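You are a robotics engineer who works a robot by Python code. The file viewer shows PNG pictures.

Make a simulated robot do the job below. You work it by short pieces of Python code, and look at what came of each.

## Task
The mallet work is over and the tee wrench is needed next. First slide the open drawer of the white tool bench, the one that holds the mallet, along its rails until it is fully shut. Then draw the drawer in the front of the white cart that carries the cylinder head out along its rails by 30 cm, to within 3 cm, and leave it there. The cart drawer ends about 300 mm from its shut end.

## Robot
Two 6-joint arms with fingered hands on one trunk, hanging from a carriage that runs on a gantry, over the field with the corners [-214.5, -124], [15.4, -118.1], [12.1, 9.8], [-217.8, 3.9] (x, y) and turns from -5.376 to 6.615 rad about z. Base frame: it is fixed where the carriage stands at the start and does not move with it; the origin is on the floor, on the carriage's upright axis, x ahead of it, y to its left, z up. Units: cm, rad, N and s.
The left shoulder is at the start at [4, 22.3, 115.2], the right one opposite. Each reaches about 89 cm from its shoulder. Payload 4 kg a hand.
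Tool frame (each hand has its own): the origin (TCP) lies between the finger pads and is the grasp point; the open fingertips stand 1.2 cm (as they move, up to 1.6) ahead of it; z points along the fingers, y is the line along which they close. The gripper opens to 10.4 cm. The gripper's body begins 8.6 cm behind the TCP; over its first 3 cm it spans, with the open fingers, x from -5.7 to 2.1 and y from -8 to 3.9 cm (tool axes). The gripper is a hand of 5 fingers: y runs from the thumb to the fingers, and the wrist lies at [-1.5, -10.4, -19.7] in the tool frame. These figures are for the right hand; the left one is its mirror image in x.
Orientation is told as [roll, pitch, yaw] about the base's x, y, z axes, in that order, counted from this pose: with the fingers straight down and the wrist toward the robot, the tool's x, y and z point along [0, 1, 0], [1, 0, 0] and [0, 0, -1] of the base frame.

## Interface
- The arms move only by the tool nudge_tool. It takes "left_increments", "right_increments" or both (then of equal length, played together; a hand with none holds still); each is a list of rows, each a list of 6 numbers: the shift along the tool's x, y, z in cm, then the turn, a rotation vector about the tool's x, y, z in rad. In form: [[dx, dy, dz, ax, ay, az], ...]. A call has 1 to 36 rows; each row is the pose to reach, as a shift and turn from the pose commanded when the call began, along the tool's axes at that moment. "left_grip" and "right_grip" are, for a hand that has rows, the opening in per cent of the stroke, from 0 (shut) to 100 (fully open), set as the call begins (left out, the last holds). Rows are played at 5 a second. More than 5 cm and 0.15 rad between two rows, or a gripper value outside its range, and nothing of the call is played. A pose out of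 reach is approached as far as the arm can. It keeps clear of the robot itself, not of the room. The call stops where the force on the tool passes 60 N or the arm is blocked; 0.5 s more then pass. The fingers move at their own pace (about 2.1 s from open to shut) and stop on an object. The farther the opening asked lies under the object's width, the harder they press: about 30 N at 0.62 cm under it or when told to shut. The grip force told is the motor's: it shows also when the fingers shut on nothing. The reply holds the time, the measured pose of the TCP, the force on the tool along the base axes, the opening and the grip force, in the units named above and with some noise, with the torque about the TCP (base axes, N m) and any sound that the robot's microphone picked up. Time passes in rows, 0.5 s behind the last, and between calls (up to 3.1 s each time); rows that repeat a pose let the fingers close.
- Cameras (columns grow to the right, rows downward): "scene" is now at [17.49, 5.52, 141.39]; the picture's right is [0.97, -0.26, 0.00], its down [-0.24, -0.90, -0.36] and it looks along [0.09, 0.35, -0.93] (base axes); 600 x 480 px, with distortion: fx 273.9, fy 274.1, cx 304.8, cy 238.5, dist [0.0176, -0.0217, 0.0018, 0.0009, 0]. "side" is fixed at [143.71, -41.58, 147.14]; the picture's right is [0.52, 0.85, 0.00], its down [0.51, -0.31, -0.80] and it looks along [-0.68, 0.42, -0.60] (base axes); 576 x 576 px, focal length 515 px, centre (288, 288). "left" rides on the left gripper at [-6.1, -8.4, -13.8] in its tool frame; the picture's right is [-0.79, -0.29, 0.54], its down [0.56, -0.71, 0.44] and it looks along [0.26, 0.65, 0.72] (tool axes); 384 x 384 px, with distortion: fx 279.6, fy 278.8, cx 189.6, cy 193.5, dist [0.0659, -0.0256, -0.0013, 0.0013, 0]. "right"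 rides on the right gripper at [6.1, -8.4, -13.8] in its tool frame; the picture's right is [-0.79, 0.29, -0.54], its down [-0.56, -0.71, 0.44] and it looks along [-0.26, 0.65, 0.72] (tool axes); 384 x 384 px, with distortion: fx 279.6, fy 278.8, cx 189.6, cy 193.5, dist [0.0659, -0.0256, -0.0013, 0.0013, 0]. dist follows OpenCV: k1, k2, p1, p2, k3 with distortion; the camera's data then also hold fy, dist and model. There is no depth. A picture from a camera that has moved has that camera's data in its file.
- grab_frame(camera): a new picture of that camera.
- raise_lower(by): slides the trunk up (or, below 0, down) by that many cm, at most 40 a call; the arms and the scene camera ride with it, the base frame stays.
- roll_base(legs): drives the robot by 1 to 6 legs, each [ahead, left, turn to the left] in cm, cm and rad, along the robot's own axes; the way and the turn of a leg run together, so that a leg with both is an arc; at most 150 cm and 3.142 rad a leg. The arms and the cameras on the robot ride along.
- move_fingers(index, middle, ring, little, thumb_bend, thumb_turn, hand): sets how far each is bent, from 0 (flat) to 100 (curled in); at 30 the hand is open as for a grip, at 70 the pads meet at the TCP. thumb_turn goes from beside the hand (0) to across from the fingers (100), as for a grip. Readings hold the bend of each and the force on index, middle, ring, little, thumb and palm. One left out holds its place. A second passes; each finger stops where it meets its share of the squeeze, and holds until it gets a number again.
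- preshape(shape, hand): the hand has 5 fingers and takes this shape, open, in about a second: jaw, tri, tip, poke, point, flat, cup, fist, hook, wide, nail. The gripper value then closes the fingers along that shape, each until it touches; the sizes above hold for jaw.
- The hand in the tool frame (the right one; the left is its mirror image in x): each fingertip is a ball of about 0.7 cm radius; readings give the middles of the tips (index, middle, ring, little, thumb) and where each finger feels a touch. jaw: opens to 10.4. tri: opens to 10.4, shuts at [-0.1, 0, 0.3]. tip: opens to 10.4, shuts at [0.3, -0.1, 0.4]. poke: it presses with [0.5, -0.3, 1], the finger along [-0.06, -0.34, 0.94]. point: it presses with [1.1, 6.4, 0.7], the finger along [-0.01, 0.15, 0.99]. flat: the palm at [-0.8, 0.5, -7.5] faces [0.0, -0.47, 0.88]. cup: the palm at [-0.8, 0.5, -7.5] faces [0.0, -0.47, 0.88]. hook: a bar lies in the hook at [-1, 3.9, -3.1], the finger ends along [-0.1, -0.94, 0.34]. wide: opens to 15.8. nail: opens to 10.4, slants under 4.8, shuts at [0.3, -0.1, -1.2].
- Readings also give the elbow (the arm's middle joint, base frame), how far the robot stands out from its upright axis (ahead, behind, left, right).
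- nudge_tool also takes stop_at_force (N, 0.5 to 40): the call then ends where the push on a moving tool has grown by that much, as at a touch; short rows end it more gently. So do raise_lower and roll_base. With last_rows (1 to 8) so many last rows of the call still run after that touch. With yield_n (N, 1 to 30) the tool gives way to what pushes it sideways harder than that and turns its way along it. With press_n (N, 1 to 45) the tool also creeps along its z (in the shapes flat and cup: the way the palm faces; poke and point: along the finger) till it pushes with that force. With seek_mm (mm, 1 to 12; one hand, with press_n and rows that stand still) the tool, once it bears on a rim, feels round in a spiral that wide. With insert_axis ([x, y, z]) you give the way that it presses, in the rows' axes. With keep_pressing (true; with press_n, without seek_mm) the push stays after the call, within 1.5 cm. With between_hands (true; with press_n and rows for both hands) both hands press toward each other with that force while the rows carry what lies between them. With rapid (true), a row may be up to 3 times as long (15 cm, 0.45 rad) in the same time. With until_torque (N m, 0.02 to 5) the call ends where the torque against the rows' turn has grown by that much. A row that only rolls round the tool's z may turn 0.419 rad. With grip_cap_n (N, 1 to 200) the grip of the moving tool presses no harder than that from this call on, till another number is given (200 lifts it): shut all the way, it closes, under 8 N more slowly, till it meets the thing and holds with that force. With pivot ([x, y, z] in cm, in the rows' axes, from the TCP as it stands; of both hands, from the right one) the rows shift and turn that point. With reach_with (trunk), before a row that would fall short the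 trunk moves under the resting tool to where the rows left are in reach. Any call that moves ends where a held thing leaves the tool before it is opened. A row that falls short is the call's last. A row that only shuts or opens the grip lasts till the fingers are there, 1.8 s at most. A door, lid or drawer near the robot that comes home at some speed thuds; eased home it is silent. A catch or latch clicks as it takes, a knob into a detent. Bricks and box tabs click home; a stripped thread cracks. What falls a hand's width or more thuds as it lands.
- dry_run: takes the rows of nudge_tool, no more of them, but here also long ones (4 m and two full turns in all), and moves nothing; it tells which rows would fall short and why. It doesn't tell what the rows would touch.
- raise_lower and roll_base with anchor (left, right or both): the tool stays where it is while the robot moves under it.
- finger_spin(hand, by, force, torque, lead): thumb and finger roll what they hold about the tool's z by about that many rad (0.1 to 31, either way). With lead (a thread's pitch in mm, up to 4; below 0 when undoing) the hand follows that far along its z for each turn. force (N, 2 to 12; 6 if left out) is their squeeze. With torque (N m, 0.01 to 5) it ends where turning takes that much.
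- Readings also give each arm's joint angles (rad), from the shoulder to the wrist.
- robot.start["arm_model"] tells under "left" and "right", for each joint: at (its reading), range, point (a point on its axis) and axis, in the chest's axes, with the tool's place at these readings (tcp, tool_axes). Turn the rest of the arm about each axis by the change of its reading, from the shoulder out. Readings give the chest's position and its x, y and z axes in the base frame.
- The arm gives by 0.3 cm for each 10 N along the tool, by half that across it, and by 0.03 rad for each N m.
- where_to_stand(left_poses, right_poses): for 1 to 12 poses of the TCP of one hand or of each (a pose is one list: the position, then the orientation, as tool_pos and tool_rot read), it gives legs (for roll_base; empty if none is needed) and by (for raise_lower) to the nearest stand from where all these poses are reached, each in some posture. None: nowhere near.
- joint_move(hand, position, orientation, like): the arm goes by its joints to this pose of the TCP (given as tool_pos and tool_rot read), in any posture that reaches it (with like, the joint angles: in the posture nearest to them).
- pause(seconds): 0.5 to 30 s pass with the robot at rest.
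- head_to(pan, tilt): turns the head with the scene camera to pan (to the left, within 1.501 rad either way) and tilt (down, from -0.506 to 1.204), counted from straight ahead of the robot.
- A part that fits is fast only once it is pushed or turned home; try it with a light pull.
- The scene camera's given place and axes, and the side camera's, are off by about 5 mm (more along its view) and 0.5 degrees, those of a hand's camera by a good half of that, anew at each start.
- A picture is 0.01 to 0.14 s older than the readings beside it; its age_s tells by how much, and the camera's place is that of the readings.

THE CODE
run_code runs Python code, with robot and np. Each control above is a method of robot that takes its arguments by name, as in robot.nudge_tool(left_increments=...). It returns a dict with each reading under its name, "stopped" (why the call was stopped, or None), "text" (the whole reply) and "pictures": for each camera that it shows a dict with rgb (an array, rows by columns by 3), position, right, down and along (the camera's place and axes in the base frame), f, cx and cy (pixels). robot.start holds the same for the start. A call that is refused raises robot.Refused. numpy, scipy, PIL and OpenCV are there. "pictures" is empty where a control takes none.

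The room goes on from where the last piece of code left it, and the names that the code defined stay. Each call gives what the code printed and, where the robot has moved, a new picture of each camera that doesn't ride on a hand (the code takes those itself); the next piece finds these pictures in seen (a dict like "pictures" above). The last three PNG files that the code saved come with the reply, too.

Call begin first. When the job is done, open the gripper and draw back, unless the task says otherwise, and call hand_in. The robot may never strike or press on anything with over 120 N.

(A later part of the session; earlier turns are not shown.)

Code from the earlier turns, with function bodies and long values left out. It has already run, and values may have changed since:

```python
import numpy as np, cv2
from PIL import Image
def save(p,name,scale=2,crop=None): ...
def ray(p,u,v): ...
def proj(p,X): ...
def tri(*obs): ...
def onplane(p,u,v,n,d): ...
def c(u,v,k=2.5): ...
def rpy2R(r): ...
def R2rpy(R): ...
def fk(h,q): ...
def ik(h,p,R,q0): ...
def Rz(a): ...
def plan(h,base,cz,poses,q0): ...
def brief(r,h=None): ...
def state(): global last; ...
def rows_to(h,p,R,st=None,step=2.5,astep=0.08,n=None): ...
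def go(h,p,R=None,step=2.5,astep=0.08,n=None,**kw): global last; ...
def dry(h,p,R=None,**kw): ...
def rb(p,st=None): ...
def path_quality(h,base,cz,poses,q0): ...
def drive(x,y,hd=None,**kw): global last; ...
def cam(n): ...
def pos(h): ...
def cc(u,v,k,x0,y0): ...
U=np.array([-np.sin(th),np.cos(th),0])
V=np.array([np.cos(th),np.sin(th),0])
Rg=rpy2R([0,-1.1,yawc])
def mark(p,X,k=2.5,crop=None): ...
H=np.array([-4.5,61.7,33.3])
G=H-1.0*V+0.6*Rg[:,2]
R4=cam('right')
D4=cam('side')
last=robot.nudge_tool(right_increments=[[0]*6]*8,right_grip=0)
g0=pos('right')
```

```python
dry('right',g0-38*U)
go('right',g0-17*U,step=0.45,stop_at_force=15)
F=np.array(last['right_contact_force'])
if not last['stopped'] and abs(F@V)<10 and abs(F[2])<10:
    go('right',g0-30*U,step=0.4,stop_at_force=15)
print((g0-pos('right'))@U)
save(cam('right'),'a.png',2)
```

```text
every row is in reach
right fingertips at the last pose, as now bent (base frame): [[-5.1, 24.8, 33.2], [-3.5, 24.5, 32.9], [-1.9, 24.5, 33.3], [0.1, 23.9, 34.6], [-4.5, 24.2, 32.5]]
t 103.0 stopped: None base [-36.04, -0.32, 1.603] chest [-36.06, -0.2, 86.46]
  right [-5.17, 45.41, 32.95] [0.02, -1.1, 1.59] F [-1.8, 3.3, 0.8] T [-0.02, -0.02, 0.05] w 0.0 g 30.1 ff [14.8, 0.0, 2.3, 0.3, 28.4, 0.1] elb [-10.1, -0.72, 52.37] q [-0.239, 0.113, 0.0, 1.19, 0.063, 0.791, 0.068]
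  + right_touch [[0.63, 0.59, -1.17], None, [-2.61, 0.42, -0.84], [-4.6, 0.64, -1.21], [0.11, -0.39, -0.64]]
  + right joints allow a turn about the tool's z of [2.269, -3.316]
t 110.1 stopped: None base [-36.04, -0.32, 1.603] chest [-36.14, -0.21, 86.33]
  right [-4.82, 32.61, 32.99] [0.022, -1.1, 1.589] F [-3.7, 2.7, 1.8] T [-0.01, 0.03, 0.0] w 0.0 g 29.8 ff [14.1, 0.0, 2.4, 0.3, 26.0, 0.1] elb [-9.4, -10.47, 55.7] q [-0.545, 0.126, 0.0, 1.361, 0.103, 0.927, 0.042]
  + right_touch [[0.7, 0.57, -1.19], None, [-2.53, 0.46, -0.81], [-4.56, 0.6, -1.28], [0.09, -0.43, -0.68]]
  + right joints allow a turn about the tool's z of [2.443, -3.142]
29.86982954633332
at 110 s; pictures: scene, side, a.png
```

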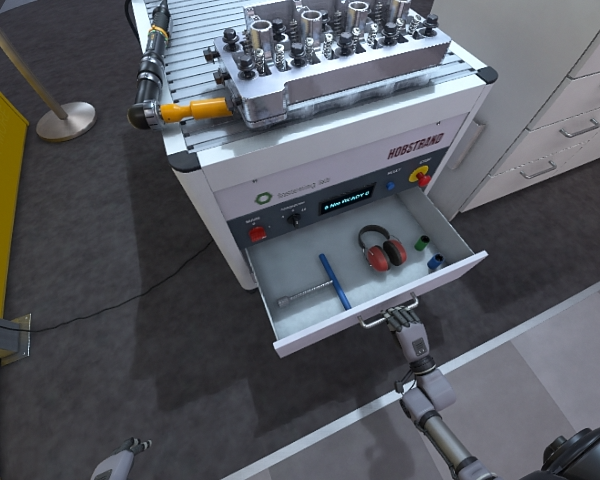

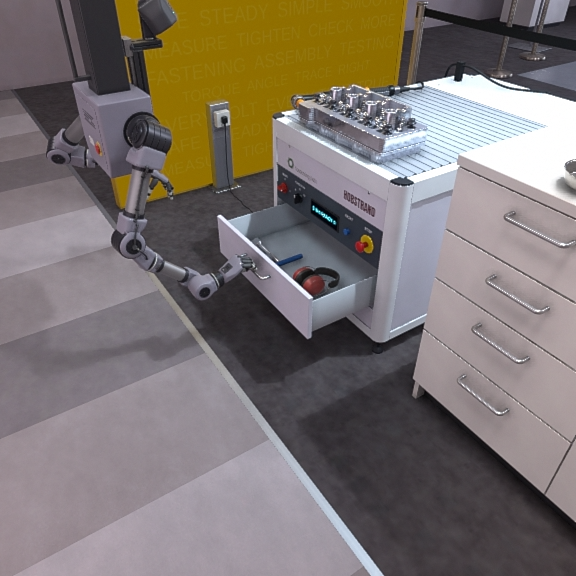

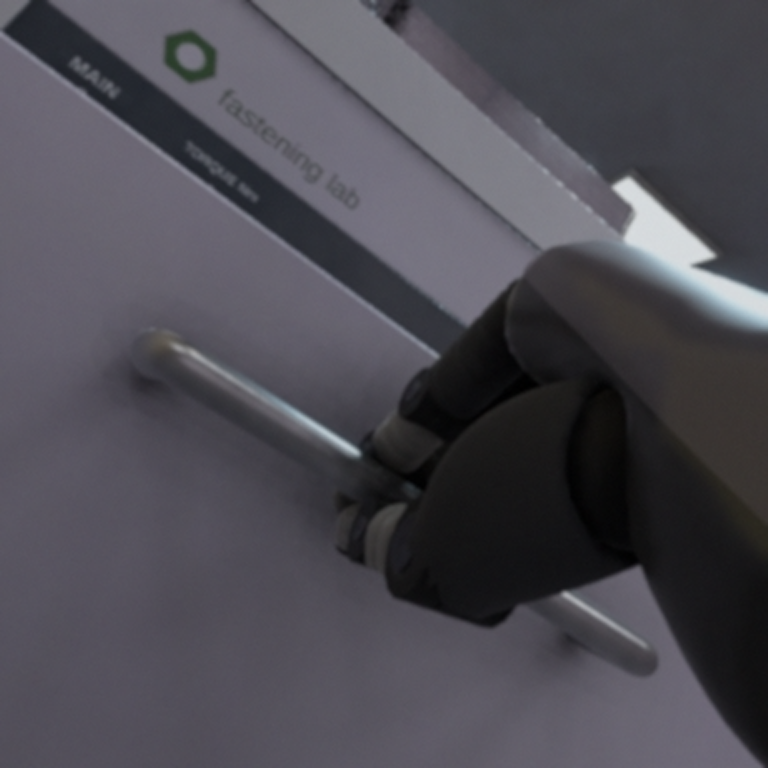

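```python
last=robot.nudge_tool(right_increments=[[0]*6]*7,right_grip=44);brief(last,'right')
go('right',pos('right')-6*U,step=0.4,stop_at_force=4)
if not last['stopped']:
    drive(-36,-20)
    last=robot.nudge_tool(right_increments=[[0]*6]*6,right_grip=100)
    last=robot.head_to(pan=-0.45,tilt=0.85)
    last=robot.pause(seconds=4)
S5=cam('scene');D5=cam('side')
save(S5,'a.png',4,(180,100,480,340));save(D5,'b.png',6,(205,190,395,350))
```

```text
t 113.5 stopped: None base [-36.04, -0.32, 1.603] chest [-36.23, -0.27, 86.43]
  right [-4.65, 32.38, 32.81] [0.02, -1.1, 1.589] F [0.4, -0.2, -0.1] T [0.03, 0.0, -0.03] w 4.61 g 0.1 ff [0.4, 0.1, 0.0, 0.0, 0.1, 0.0] elb [-9.4, -10.47, 55.7] q [-0.545, 0.126, 0.0, 1.361, 0.105, 0.925, 0.04]
  + left_mean force [-0.14, 0.07, 0.0]
  + right_mean force [-0.42, 0.08, 0.01]
  + right_touch [[0.43, 3.21, 1.24], None, None, None, None]
  + right joints allow a turn about the tool's z of [2.443, -3.142]
t 117.0 stopped: None base [-36.04, -0.32, 1.603] chest [-36.23, -0.27, 86.43]
  right [-4.63, 26.45, 32.78] [0.018, -1.098, 1.588] F [-0.3, -0.4, 0.4] T [0.01, -0.02, 0.04] w 4.6 g 0.0 ff [0.0, 0.0, 0.1, 0.0, 0.0, 0.0] elb [-8.84, -14.11, 57.79] q [-0.663, 0.124, 0.0, 1.375, 0.11, 1.031, 0.035]
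  + right joints allow a turn about the tool's z of [2.443, -3.142]
t 119.1 stopped: None base [-36.09, -20.26, 1.605] chest [-35.98, -20.4, 86.28]
  left [-72.71, 0.23, 36.21] [0.001, 0.25, 1.603] F [0.5, -0.1, 0.6] T [0.02, -0.02, 0.03] w 10.39 g 0.0 ff [0.0, 0.0, 0.0, 0.0, 0.1, 0.0] elb [-78.09, -35.61, 64.49] q [-0.796, 0.62, 0.0, 2.286, 0.253, -1.042, 0.452]
  right [-4.49, 6.04, 32.86] [0.019, -1.1, 1.59] F [0.6, -0.1, 0.1] T [-0.03, -0.01, -0.03] w 4.6 g 0.0 ff [0.1, 0.0, 0.0, 0.0, 0.1, 0.0] elb [-8.95, -33.83, 57.8] q [-0.665, 0.126, 0.0, 1.375, 0.11, 1.031, 0.035]
at 131 s; pictures: scene, side, a.png, b.png
```

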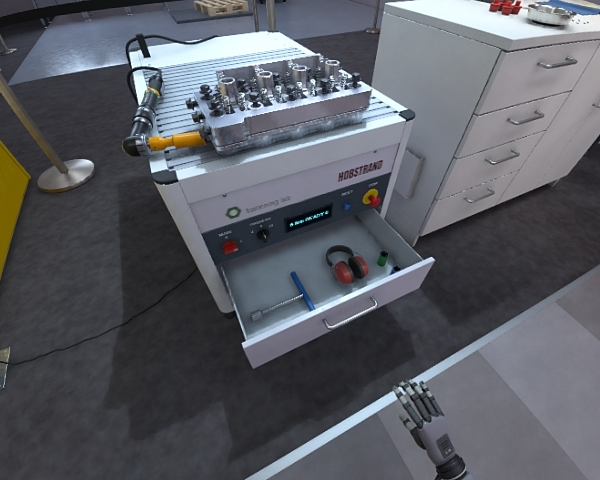

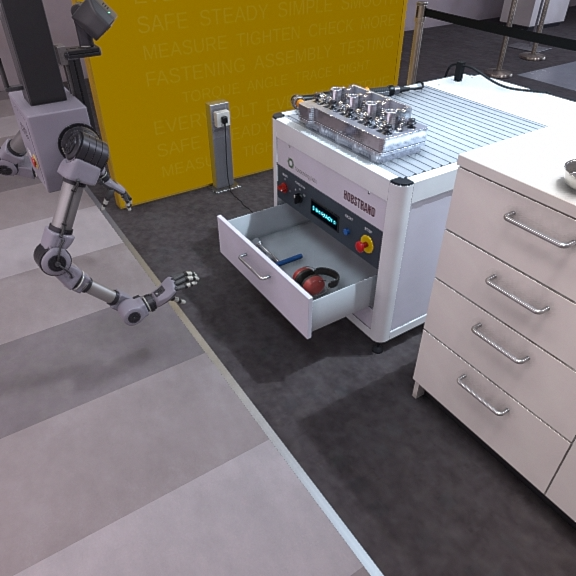

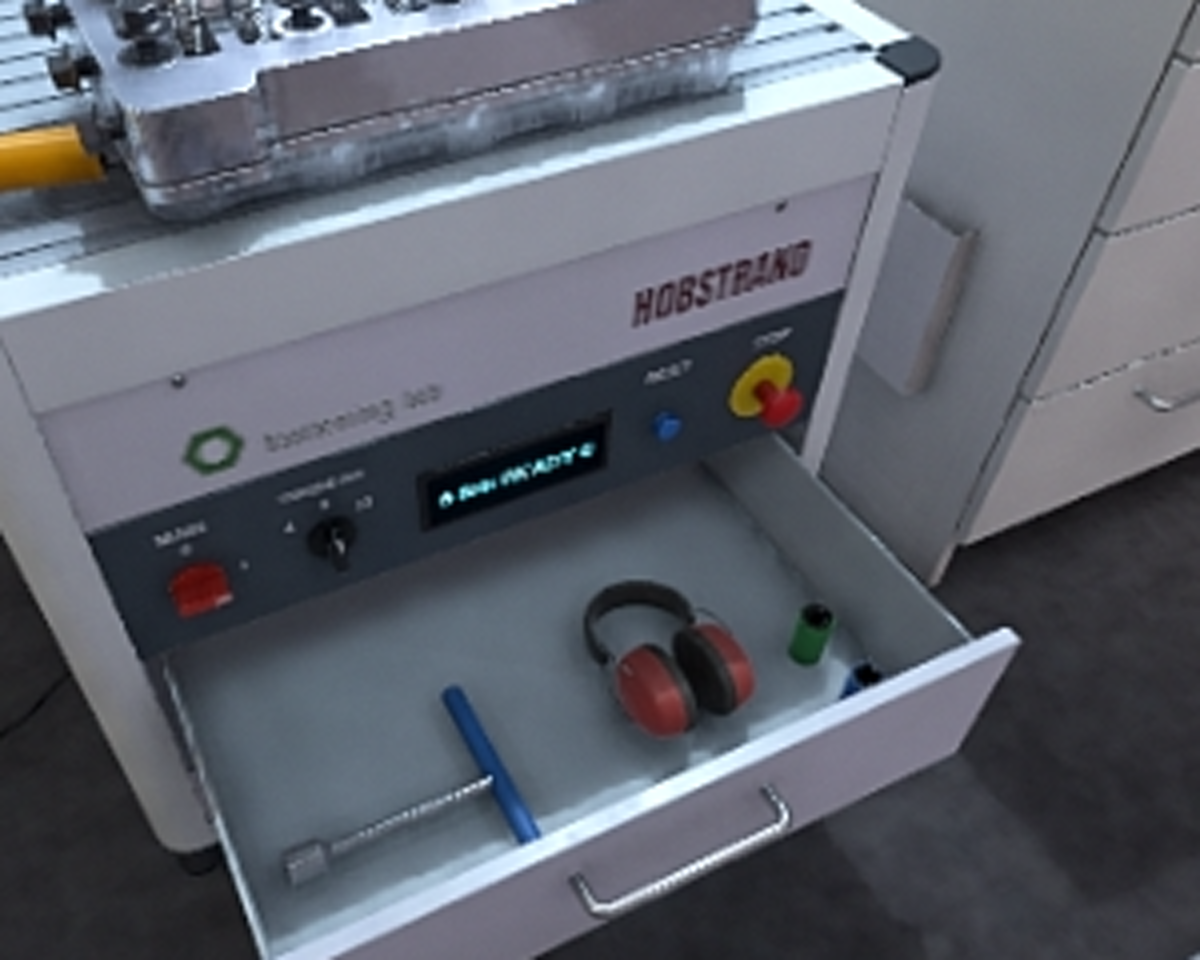

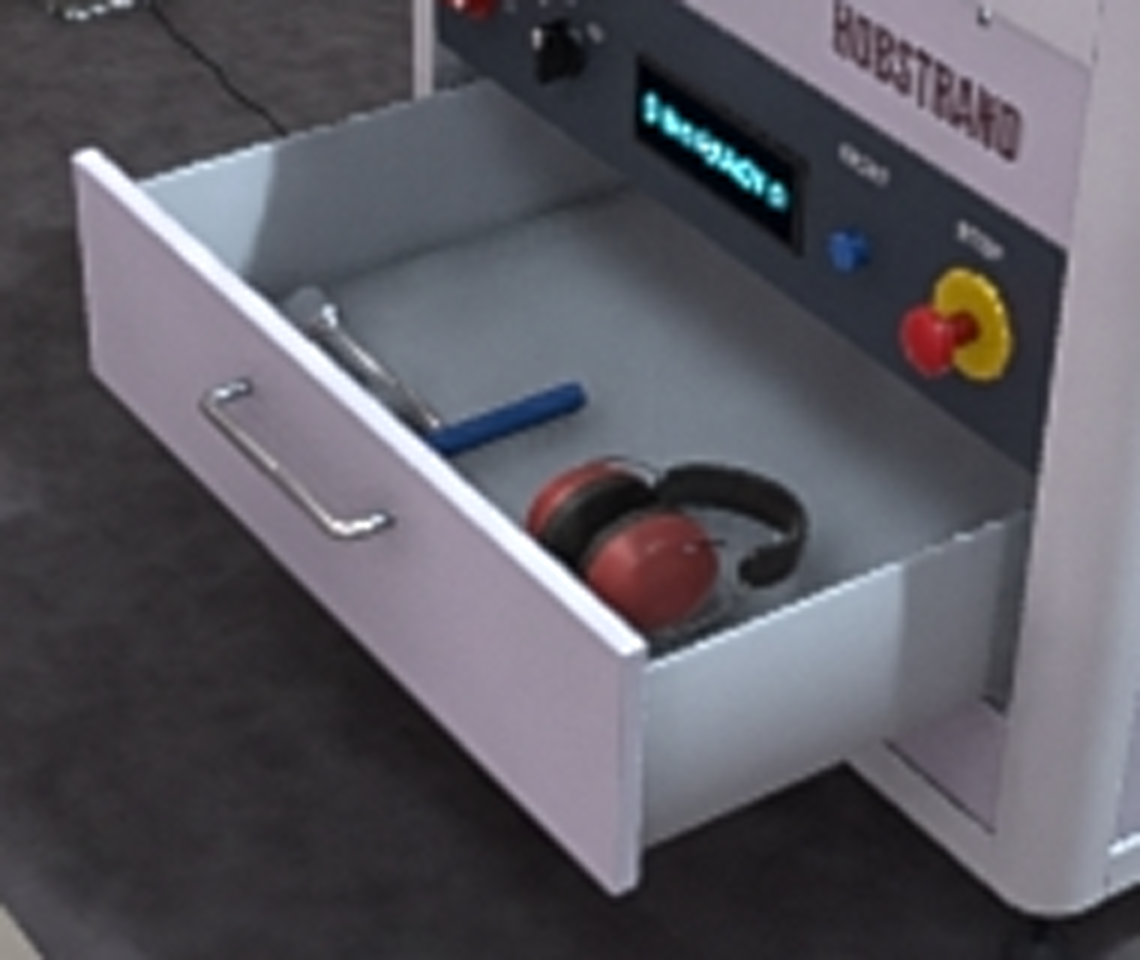

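```python
for k,a,b,old in [('L',(577,880),(247,388),[-13.84,64.7,33.78]),('R',(768,792),(390,520),[4.13,65.28,33.82])]:
    X,e=tri((S5,*cc(*a,4,180,100)),(D5,*cc(*b,6,205,190)))
    print(k,X,e,'travel',(np.array(old)-X)@U)
```

```text
L [-12.8   34.66  34.05] [0.19, 0.19] travel 30.06256315547214
R [ 5.11 35.31 33.86] [0.13, 0.13] travel 29.98282269291108
at 131 s; pictures: none, as the robot has not moved
```

Request:
hand_in()

```text
Handed in.
```

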